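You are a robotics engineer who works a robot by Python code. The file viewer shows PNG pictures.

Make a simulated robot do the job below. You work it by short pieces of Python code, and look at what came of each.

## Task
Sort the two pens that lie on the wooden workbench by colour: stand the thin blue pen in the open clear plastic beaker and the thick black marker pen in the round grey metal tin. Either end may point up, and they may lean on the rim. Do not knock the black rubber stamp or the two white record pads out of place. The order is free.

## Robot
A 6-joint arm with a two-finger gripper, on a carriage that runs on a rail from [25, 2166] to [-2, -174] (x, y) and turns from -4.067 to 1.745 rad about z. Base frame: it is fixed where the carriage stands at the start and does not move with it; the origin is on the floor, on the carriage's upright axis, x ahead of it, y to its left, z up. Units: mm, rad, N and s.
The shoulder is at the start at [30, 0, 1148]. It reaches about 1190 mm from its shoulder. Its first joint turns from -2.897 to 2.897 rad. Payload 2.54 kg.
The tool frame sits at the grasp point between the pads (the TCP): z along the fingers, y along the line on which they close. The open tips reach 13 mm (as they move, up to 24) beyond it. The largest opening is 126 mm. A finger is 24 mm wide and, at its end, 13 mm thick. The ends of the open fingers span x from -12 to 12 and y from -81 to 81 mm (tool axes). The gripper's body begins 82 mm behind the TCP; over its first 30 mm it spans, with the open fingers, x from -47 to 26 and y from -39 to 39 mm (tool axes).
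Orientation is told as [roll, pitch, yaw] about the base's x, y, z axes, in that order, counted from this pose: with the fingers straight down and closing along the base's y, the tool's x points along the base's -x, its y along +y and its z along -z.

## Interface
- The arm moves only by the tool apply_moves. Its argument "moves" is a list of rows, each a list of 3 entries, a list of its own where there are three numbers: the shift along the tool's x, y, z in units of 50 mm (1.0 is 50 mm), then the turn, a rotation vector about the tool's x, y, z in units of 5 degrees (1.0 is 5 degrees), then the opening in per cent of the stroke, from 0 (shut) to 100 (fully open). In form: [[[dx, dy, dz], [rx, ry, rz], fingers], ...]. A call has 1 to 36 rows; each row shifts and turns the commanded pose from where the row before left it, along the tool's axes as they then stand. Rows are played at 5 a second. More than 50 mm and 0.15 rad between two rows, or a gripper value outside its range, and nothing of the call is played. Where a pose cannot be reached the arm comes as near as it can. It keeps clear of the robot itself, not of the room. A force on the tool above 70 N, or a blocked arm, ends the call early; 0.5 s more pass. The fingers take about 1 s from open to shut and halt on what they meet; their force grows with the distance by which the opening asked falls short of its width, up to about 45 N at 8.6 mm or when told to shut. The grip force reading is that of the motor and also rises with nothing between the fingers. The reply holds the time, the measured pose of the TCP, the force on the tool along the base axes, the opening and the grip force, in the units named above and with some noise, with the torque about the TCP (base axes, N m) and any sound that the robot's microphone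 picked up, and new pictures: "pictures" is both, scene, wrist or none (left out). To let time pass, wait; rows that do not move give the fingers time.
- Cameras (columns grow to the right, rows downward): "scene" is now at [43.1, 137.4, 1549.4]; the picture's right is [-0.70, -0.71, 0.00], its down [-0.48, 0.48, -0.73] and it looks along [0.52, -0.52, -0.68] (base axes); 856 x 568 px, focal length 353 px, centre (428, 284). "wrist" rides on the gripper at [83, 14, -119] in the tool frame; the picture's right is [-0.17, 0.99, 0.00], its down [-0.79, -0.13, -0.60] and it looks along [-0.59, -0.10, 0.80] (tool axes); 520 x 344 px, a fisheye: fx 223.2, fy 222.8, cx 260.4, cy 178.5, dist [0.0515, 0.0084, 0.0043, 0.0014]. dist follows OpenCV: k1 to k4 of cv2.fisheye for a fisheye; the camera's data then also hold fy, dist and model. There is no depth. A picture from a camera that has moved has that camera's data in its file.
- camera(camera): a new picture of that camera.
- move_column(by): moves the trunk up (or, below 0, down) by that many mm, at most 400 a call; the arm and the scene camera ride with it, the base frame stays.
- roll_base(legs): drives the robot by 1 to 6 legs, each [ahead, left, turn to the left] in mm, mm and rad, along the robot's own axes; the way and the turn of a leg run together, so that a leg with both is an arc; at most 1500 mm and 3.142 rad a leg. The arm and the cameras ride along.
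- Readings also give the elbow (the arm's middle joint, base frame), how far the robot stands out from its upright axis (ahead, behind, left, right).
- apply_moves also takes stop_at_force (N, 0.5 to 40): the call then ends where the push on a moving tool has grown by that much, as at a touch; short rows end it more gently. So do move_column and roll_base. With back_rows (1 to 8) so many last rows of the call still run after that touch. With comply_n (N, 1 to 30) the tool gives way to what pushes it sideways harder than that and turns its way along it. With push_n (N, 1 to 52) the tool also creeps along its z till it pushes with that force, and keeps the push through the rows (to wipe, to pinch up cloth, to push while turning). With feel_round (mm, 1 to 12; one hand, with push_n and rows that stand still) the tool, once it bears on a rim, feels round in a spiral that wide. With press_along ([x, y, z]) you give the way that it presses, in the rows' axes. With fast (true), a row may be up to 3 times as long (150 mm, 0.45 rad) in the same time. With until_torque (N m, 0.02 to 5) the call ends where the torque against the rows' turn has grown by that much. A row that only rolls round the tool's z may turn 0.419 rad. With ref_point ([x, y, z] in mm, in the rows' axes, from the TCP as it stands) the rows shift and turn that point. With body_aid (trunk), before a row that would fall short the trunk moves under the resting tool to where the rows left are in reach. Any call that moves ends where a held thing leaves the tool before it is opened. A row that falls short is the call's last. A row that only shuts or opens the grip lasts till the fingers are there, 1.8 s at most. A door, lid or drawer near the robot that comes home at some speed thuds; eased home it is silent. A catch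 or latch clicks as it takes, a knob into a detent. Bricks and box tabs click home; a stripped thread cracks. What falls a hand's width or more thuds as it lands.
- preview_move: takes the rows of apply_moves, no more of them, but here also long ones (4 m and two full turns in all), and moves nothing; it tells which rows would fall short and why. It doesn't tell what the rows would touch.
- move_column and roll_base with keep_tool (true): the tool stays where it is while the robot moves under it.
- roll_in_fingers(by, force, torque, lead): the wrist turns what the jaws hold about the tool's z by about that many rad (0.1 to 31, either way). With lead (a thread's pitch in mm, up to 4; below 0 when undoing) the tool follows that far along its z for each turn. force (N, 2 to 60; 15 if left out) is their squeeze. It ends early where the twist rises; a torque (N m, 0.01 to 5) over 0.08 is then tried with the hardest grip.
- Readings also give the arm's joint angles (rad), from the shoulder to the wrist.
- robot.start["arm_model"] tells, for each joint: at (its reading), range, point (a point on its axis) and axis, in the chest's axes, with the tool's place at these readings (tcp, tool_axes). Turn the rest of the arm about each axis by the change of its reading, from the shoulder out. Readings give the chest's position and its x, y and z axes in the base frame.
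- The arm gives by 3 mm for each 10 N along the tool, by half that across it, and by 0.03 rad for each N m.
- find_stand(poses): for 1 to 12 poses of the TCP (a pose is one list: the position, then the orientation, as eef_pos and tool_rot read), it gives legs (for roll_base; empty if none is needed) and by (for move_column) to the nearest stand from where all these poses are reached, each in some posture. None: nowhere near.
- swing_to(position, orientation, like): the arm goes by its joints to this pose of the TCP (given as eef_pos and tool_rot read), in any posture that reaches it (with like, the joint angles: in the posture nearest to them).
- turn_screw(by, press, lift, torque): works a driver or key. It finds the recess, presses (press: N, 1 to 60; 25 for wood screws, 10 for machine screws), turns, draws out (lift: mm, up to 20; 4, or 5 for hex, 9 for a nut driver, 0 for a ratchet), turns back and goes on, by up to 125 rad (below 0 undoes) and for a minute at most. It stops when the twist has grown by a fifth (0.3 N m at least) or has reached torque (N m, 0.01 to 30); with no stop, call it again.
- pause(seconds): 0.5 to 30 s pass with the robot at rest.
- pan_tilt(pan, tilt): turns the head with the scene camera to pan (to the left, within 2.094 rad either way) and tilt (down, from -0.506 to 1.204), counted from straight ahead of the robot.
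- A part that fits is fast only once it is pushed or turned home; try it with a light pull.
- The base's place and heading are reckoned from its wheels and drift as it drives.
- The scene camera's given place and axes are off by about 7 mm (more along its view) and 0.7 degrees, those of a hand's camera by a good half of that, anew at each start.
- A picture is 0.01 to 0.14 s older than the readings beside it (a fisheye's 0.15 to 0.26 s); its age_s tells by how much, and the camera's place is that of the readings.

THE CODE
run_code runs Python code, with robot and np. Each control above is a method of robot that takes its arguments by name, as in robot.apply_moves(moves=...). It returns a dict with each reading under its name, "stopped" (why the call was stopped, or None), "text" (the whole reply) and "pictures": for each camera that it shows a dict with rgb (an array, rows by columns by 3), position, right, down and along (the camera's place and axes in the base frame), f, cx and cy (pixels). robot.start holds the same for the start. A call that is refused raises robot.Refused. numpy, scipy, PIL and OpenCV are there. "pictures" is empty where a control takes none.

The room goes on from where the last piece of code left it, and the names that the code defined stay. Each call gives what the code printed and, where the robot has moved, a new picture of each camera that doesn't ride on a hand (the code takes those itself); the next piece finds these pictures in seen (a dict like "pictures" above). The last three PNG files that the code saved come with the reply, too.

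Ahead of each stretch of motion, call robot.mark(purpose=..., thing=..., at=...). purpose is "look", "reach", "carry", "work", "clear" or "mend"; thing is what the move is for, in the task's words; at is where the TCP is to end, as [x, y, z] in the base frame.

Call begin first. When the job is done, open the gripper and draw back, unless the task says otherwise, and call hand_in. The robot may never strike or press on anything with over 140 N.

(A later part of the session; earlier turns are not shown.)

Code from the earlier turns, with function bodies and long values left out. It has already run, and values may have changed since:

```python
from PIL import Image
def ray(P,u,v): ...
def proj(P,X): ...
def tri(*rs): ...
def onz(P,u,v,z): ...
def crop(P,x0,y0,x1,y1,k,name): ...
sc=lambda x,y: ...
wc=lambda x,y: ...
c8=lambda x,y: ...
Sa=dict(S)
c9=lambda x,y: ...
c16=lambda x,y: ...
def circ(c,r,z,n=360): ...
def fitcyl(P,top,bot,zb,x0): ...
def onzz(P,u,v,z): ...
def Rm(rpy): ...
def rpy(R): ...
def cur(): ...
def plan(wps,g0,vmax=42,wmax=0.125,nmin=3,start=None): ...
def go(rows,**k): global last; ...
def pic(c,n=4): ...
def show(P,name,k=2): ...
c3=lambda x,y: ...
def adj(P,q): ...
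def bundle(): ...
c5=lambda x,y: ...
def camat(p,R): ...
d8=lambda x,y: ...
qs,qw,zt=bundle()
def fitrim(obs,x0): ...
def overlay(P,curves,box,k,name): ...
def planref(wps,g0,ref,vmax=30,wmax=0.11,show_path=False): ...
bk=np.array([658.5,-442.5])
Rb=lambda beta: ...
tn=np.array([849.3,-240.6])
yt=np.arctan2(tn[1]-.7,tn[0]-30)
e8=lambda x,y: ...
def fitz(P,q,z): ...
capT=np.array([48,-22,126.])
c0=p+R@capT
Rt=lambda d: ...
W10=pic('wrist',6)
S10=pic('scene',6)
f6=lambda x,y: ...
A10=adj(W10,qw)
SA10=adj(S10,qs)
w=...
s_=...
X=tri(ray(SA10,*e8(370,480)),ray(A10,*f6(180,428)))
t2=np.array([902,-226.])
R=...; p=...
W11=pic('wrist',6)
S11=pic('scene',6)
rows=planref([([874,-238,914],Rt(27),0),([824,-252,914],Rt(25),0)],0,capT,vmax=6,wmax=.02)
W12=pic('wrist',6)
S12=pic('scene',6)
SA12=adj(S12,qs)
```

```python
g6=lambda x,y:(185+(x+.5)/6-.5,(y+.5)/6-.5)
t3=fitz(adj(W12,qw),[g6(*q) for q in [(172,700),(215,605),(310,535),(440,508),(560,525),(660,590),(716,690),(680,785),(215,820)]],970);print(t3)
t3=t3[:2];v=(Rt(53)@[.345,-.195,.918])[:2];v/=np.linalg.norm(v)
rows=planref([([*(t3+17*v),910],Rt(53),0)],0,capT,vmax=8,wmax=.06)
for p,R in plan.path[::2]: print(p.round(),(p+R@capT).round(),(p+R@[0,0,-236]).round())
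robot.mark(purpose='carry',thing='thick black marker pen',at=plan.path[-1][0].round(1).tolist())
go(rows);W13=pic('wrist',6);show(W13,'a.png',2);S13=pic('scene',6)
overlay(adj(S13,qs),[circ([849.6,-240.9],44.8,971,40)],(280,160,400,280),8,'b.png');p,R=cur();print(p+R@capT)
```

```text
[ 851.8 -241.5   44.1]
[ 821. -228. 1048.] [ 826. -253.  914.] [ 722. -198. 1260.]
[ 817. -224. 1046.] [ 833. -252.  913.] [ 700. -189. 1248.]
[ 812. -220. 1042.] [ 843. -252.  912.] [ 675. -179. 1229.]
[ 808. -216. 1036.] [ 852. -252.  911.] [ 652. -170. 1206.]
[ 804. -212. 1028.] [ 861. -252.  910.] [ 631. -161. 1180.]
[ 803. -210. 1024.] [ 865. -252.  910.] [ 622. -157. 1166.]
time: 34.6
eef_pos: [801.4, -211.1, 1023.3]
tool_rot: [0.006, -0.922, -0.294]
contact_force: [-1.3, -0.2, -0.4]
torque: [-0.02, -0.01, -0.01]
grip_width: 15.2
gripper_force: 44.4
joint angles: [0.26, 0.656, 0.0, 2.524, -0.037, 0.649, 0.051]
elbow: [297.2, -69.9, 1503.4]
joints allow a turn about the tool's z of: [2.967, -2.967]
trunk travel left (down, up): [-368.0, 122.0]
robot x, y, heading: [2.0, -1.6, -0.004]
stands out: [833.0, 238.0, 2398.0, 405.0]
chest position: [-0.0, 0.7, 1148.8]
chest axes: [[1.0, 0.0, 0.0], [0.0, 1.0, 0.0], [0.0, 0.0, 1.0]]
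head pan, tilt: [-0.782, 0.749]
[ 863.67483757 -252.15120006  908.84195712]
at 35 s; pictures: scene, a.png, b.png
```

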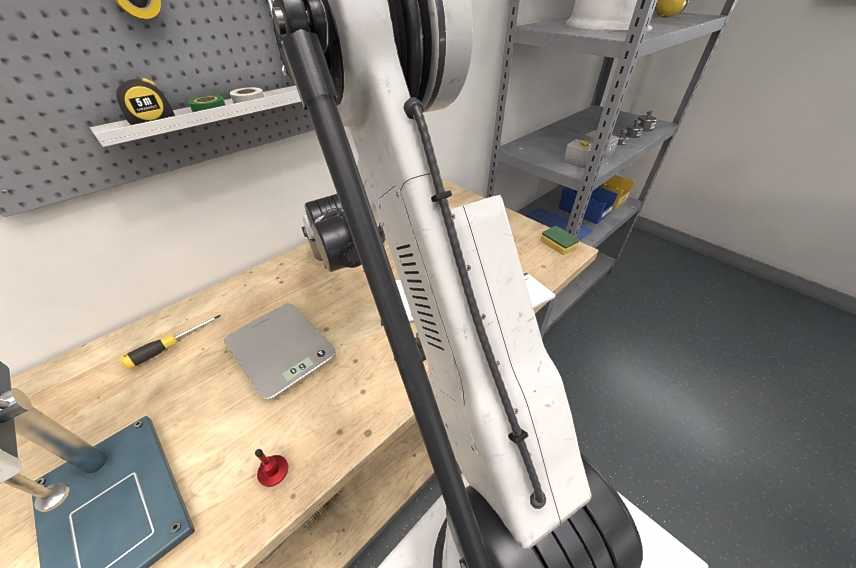

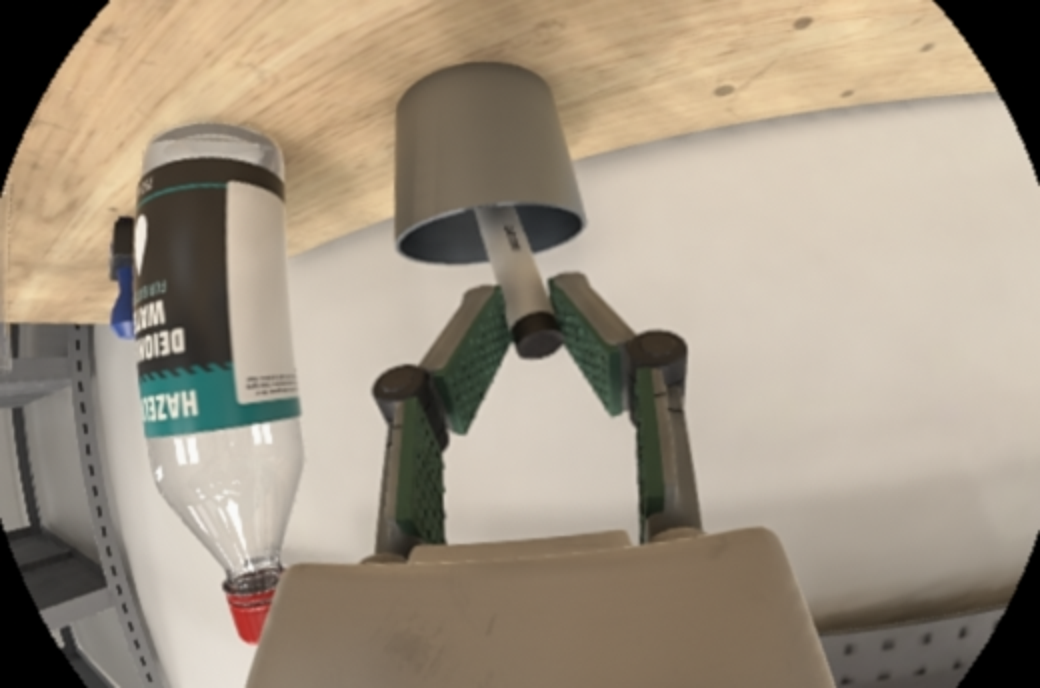

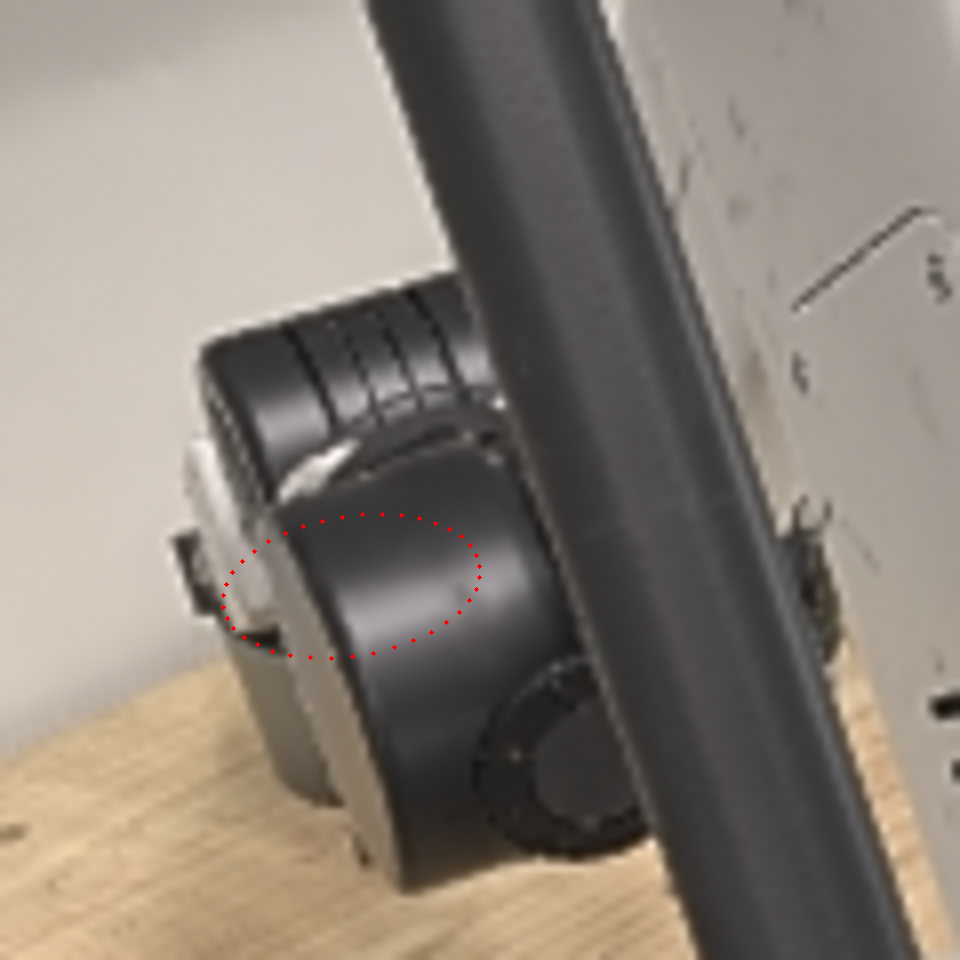

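```python
robot.mark(purpose='clear',thing='thick black marker pen',at=cur()[0].tolist())
go([[[0,0,0],[0,0,0],20],[[0,0,0],[0,0,0],45]])
W14=pic('wrist',4);show(W14,'a.png',2)
```

```text
time: 35.8
eef_pos: [801.5, -210.9, 1023.2]
tool_rot: [0.006, -0.922, -0.292]
contact_force: [-0.1, 0.0, 0.2]
mean force: [0.1, -0.35, -0.02]
torque: [0.01, -0.02, 0.01]
grip_width: 55.4
gripper_force: 0.1
joint angles: [0.258, 0.656, 0.0, 2.524, -0.037, 0.651, 0.051]
elbow: [297.2, -69.9, 1503.4]
joints allow a turn about the tool's z of: [2.967, -2.967]
trunk travel left (down, up): [-368.0, 122.0]
robot x, y, heading: [2.0, -1.6, -0.004]
stands out: [839.0, 238.0, 2398.0, 405.0]
chest position: [-0.0, 0.7, 1148.8]
chest axes: [[1.0, 0.0, 0.0], [0.0, 1.0, 0.0], [0.0, 0.0, 1.0]]
head pan, tilt: [-0.782, 0.749]
at 36 s; pictures: scene, a.png
```

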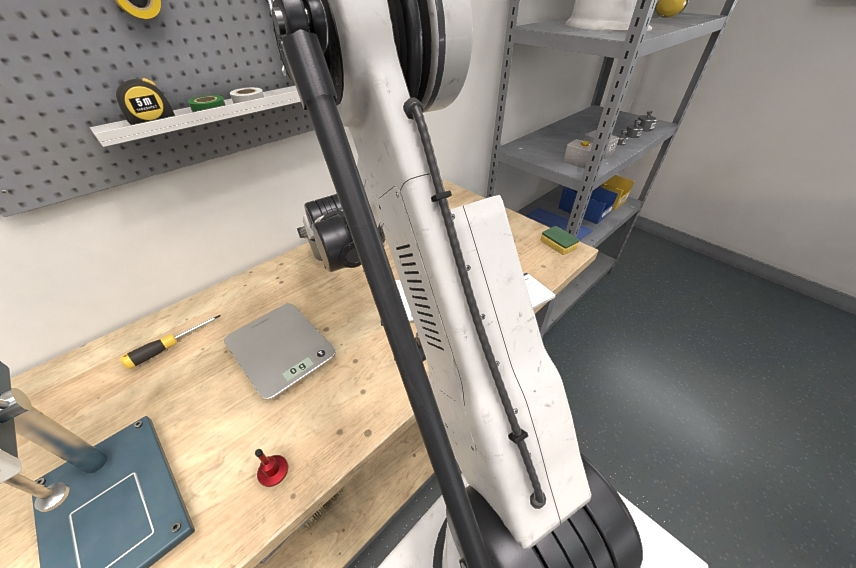

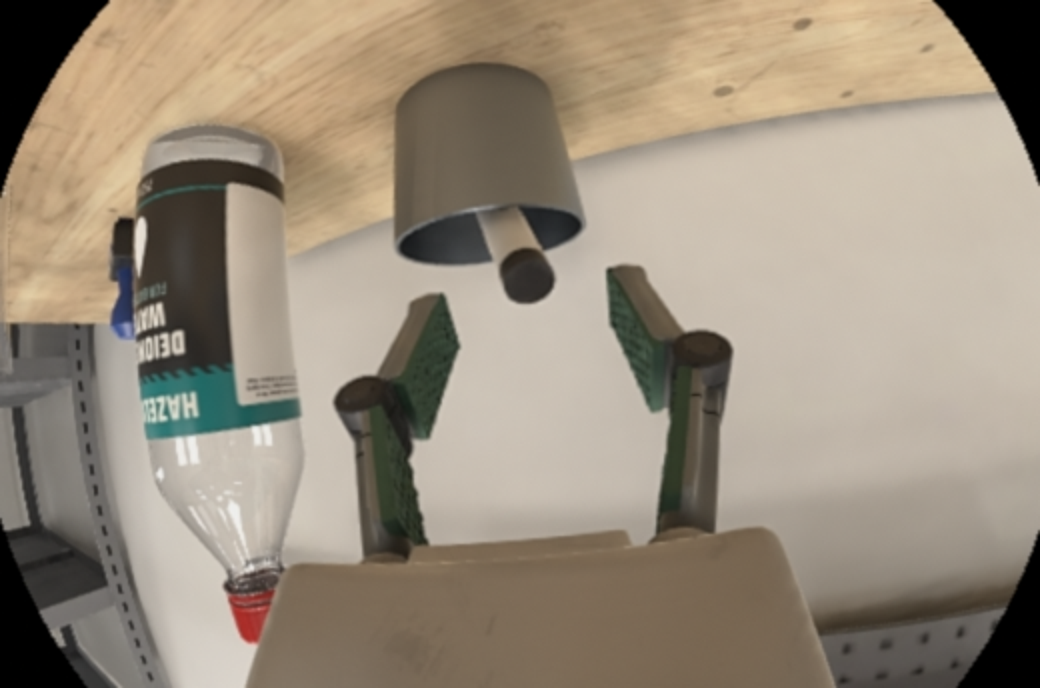

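```python
p,R=cur()
rows=plan([(p+R@[-8,0,-60],R,50),([610,-165,1160],Rt(42),100)],45,vmax=32)
pv=robot.preview_move(moves=rows)['text'];print(pv)
if 'every row' in pv:
    robot.mark(purpose='clear',thing='thick black marker pen',at=[610,-165,1160])
    go(rows);W15=pic('wrist',6);Image.fromarray(W15['rgb'][::-1,::-1]).resize((1560,1032),Image.BICUBIC).save('a.png')
    overlay(adj(W15,qw),[circ(tn,43.7,970,30),circ(bk,39,1003,30),[[787,-488,965]],[[779,-355,1135]]],(0,0,320,200),4,'b.png')
```

```text
would fall short: row 10 (row 10: the arm would meet the robot's body; short by 10.0 mm and 0.017 rad; the last pose is in reach with the trunk moved by 50.0 mm; with body_aid the robot looks for a place from which the rows are in reach)
at 36 s; pictures: scene
```

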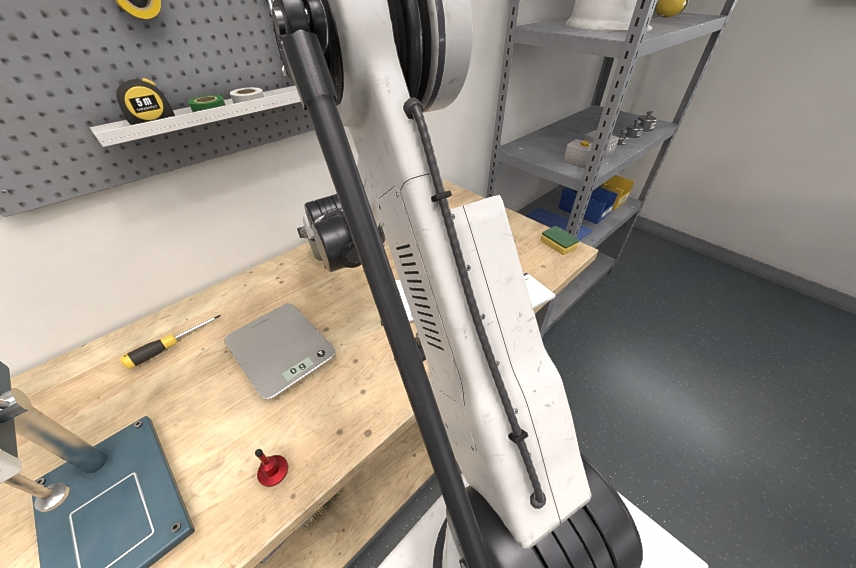

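```python
p,R=cur()
rows=plan([(p+R@[-8,0,-60],R,50),([670,-180,1150],Rt(32),100)],45,vmax=32)
pv=robot.preview_move(moves=rows)['text'];print(pv)
if 'every row' in pv:
    robot.mark(purpose='clear',thing='thick black marker pen',at=[670,-180,1150])
    go(rows);W15=pic('wrist',6);Image.fromarray(W15['rgb'][::-1,::-1]).resize((1560,1032),Image.BICUBIC).save('a.png')
    overlay(adj(W15,qw),[circ(tn,43.7,970,30),circ(bk,39,1003,30),[[787,-488,965]],[[779,-355,1135]]],(0,0,320,200),4,'b.png')
```

```text
every row is in reach
time: 38.0
eef_pos: [671.8, -178.8, 1149.1]
tool_rot: [-0.006, -0.556, -0.287]
contact_force: [-0.4, 0.0, -0.5]
torque: [0.0, -0.02, 0.02]
grip_width: 124.4
gripper_force: 0.2
joint angles: [0.265, 0.227, 0.0, 2.173, -0.019, 1.014, 0.028]
elbow: [127.1, -25.2, 1586.4]
joints allow a turn about the tool's z of: [2.967, -2.967]
trunk travel left (down, up): [-368.0, 122.0]
robot x, y, heading: [2.0, -1.6, -0.004]
stands out: [709.0, 238.0, 2398.0, 405.0]
chest position: [-0.0, 0.7, 1148.7]
chest axes: [[1.0, 0.0, 0.0], [0.0, 1.0, 0.0], [0.0, 0.0, 1.0]]
head pan, tilt: [-0.782, 0.749]
at 38 s; pictures: scene, a.png, b.png
```

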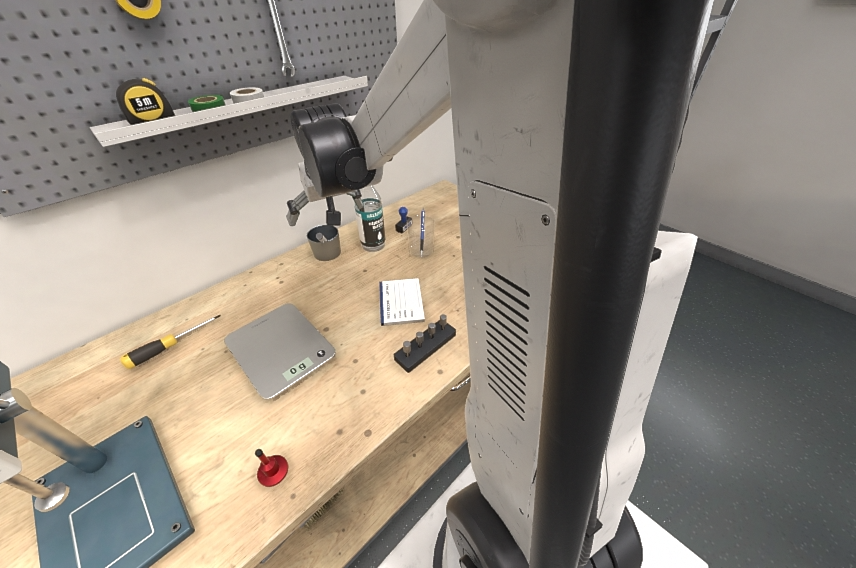

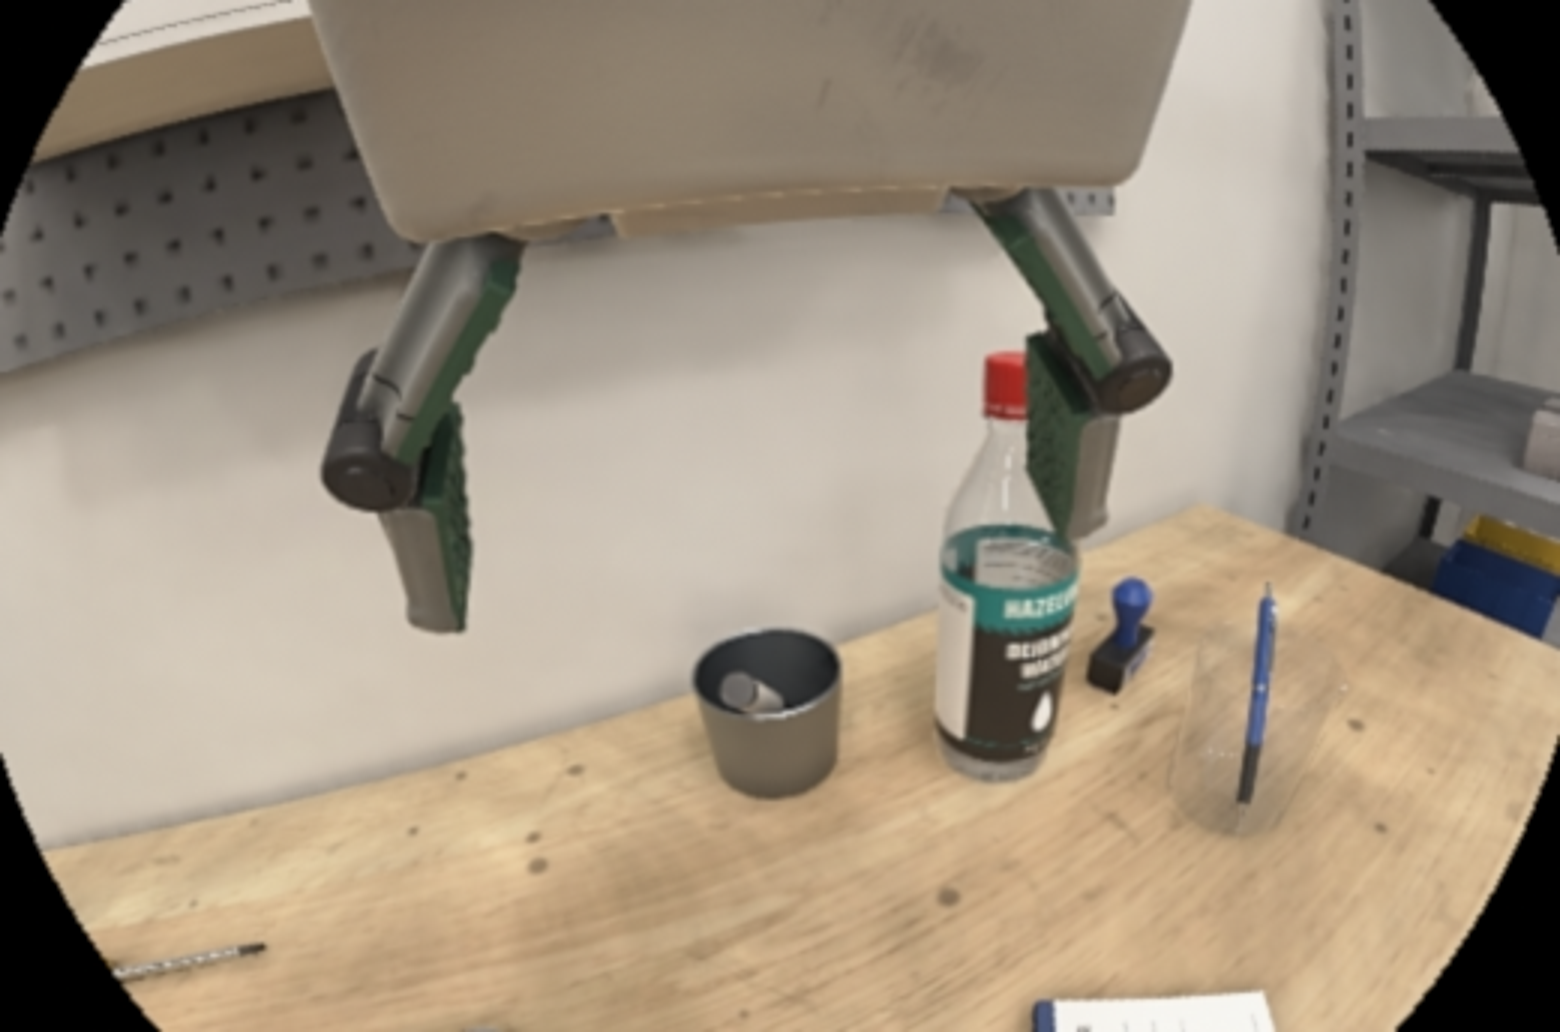

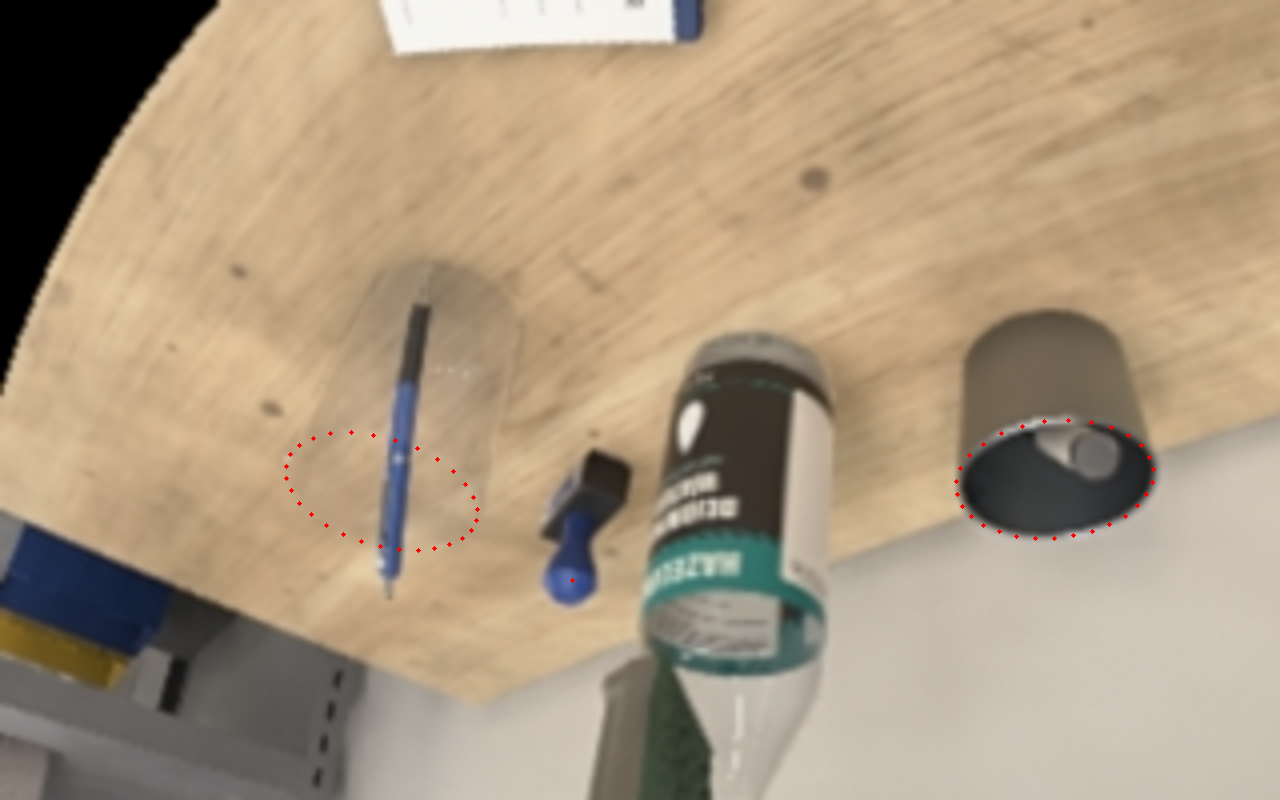

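```python
S15=pic('scene',6)
print('marker top',tri(ray(adj(W15,qw),1095/4-.4,453/4-.4),ray(adj(W14,qw),*wc(527,278))))
box=np.s_[195:335,295:605]
Image.fromarray(np.vstack([Sa['rgb'][box],S11['rgb'][box],S15['rgb'][box]])).resize((930,1260),Image.BICUBIC).save('a.png')
```

```text
marker top (array([ 796. , -204.4, 1003.8]), [0.4, 0.4])
at 38 s; pictures: a.png
```

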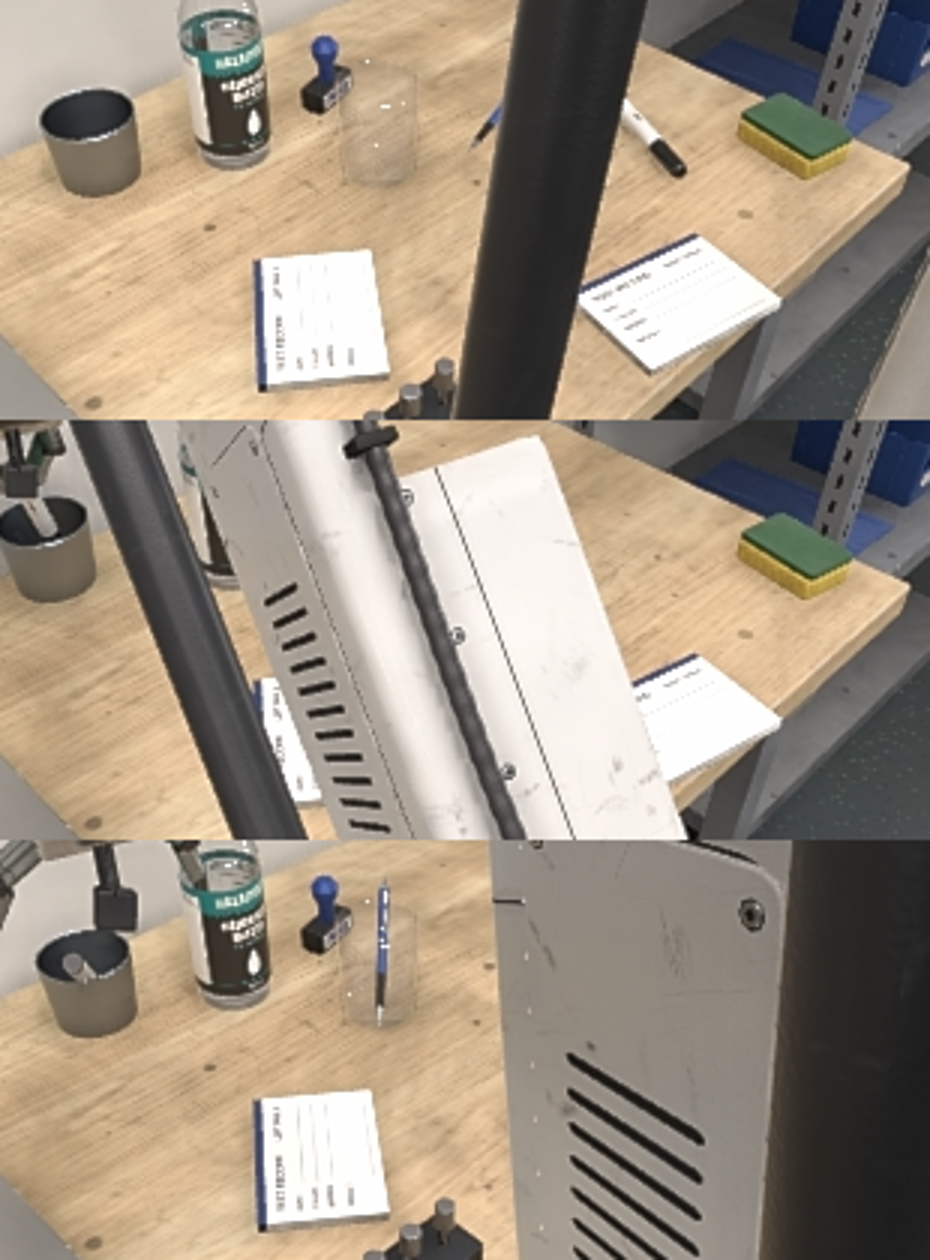

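Request:
hand_in()

```text
Handed in.
```

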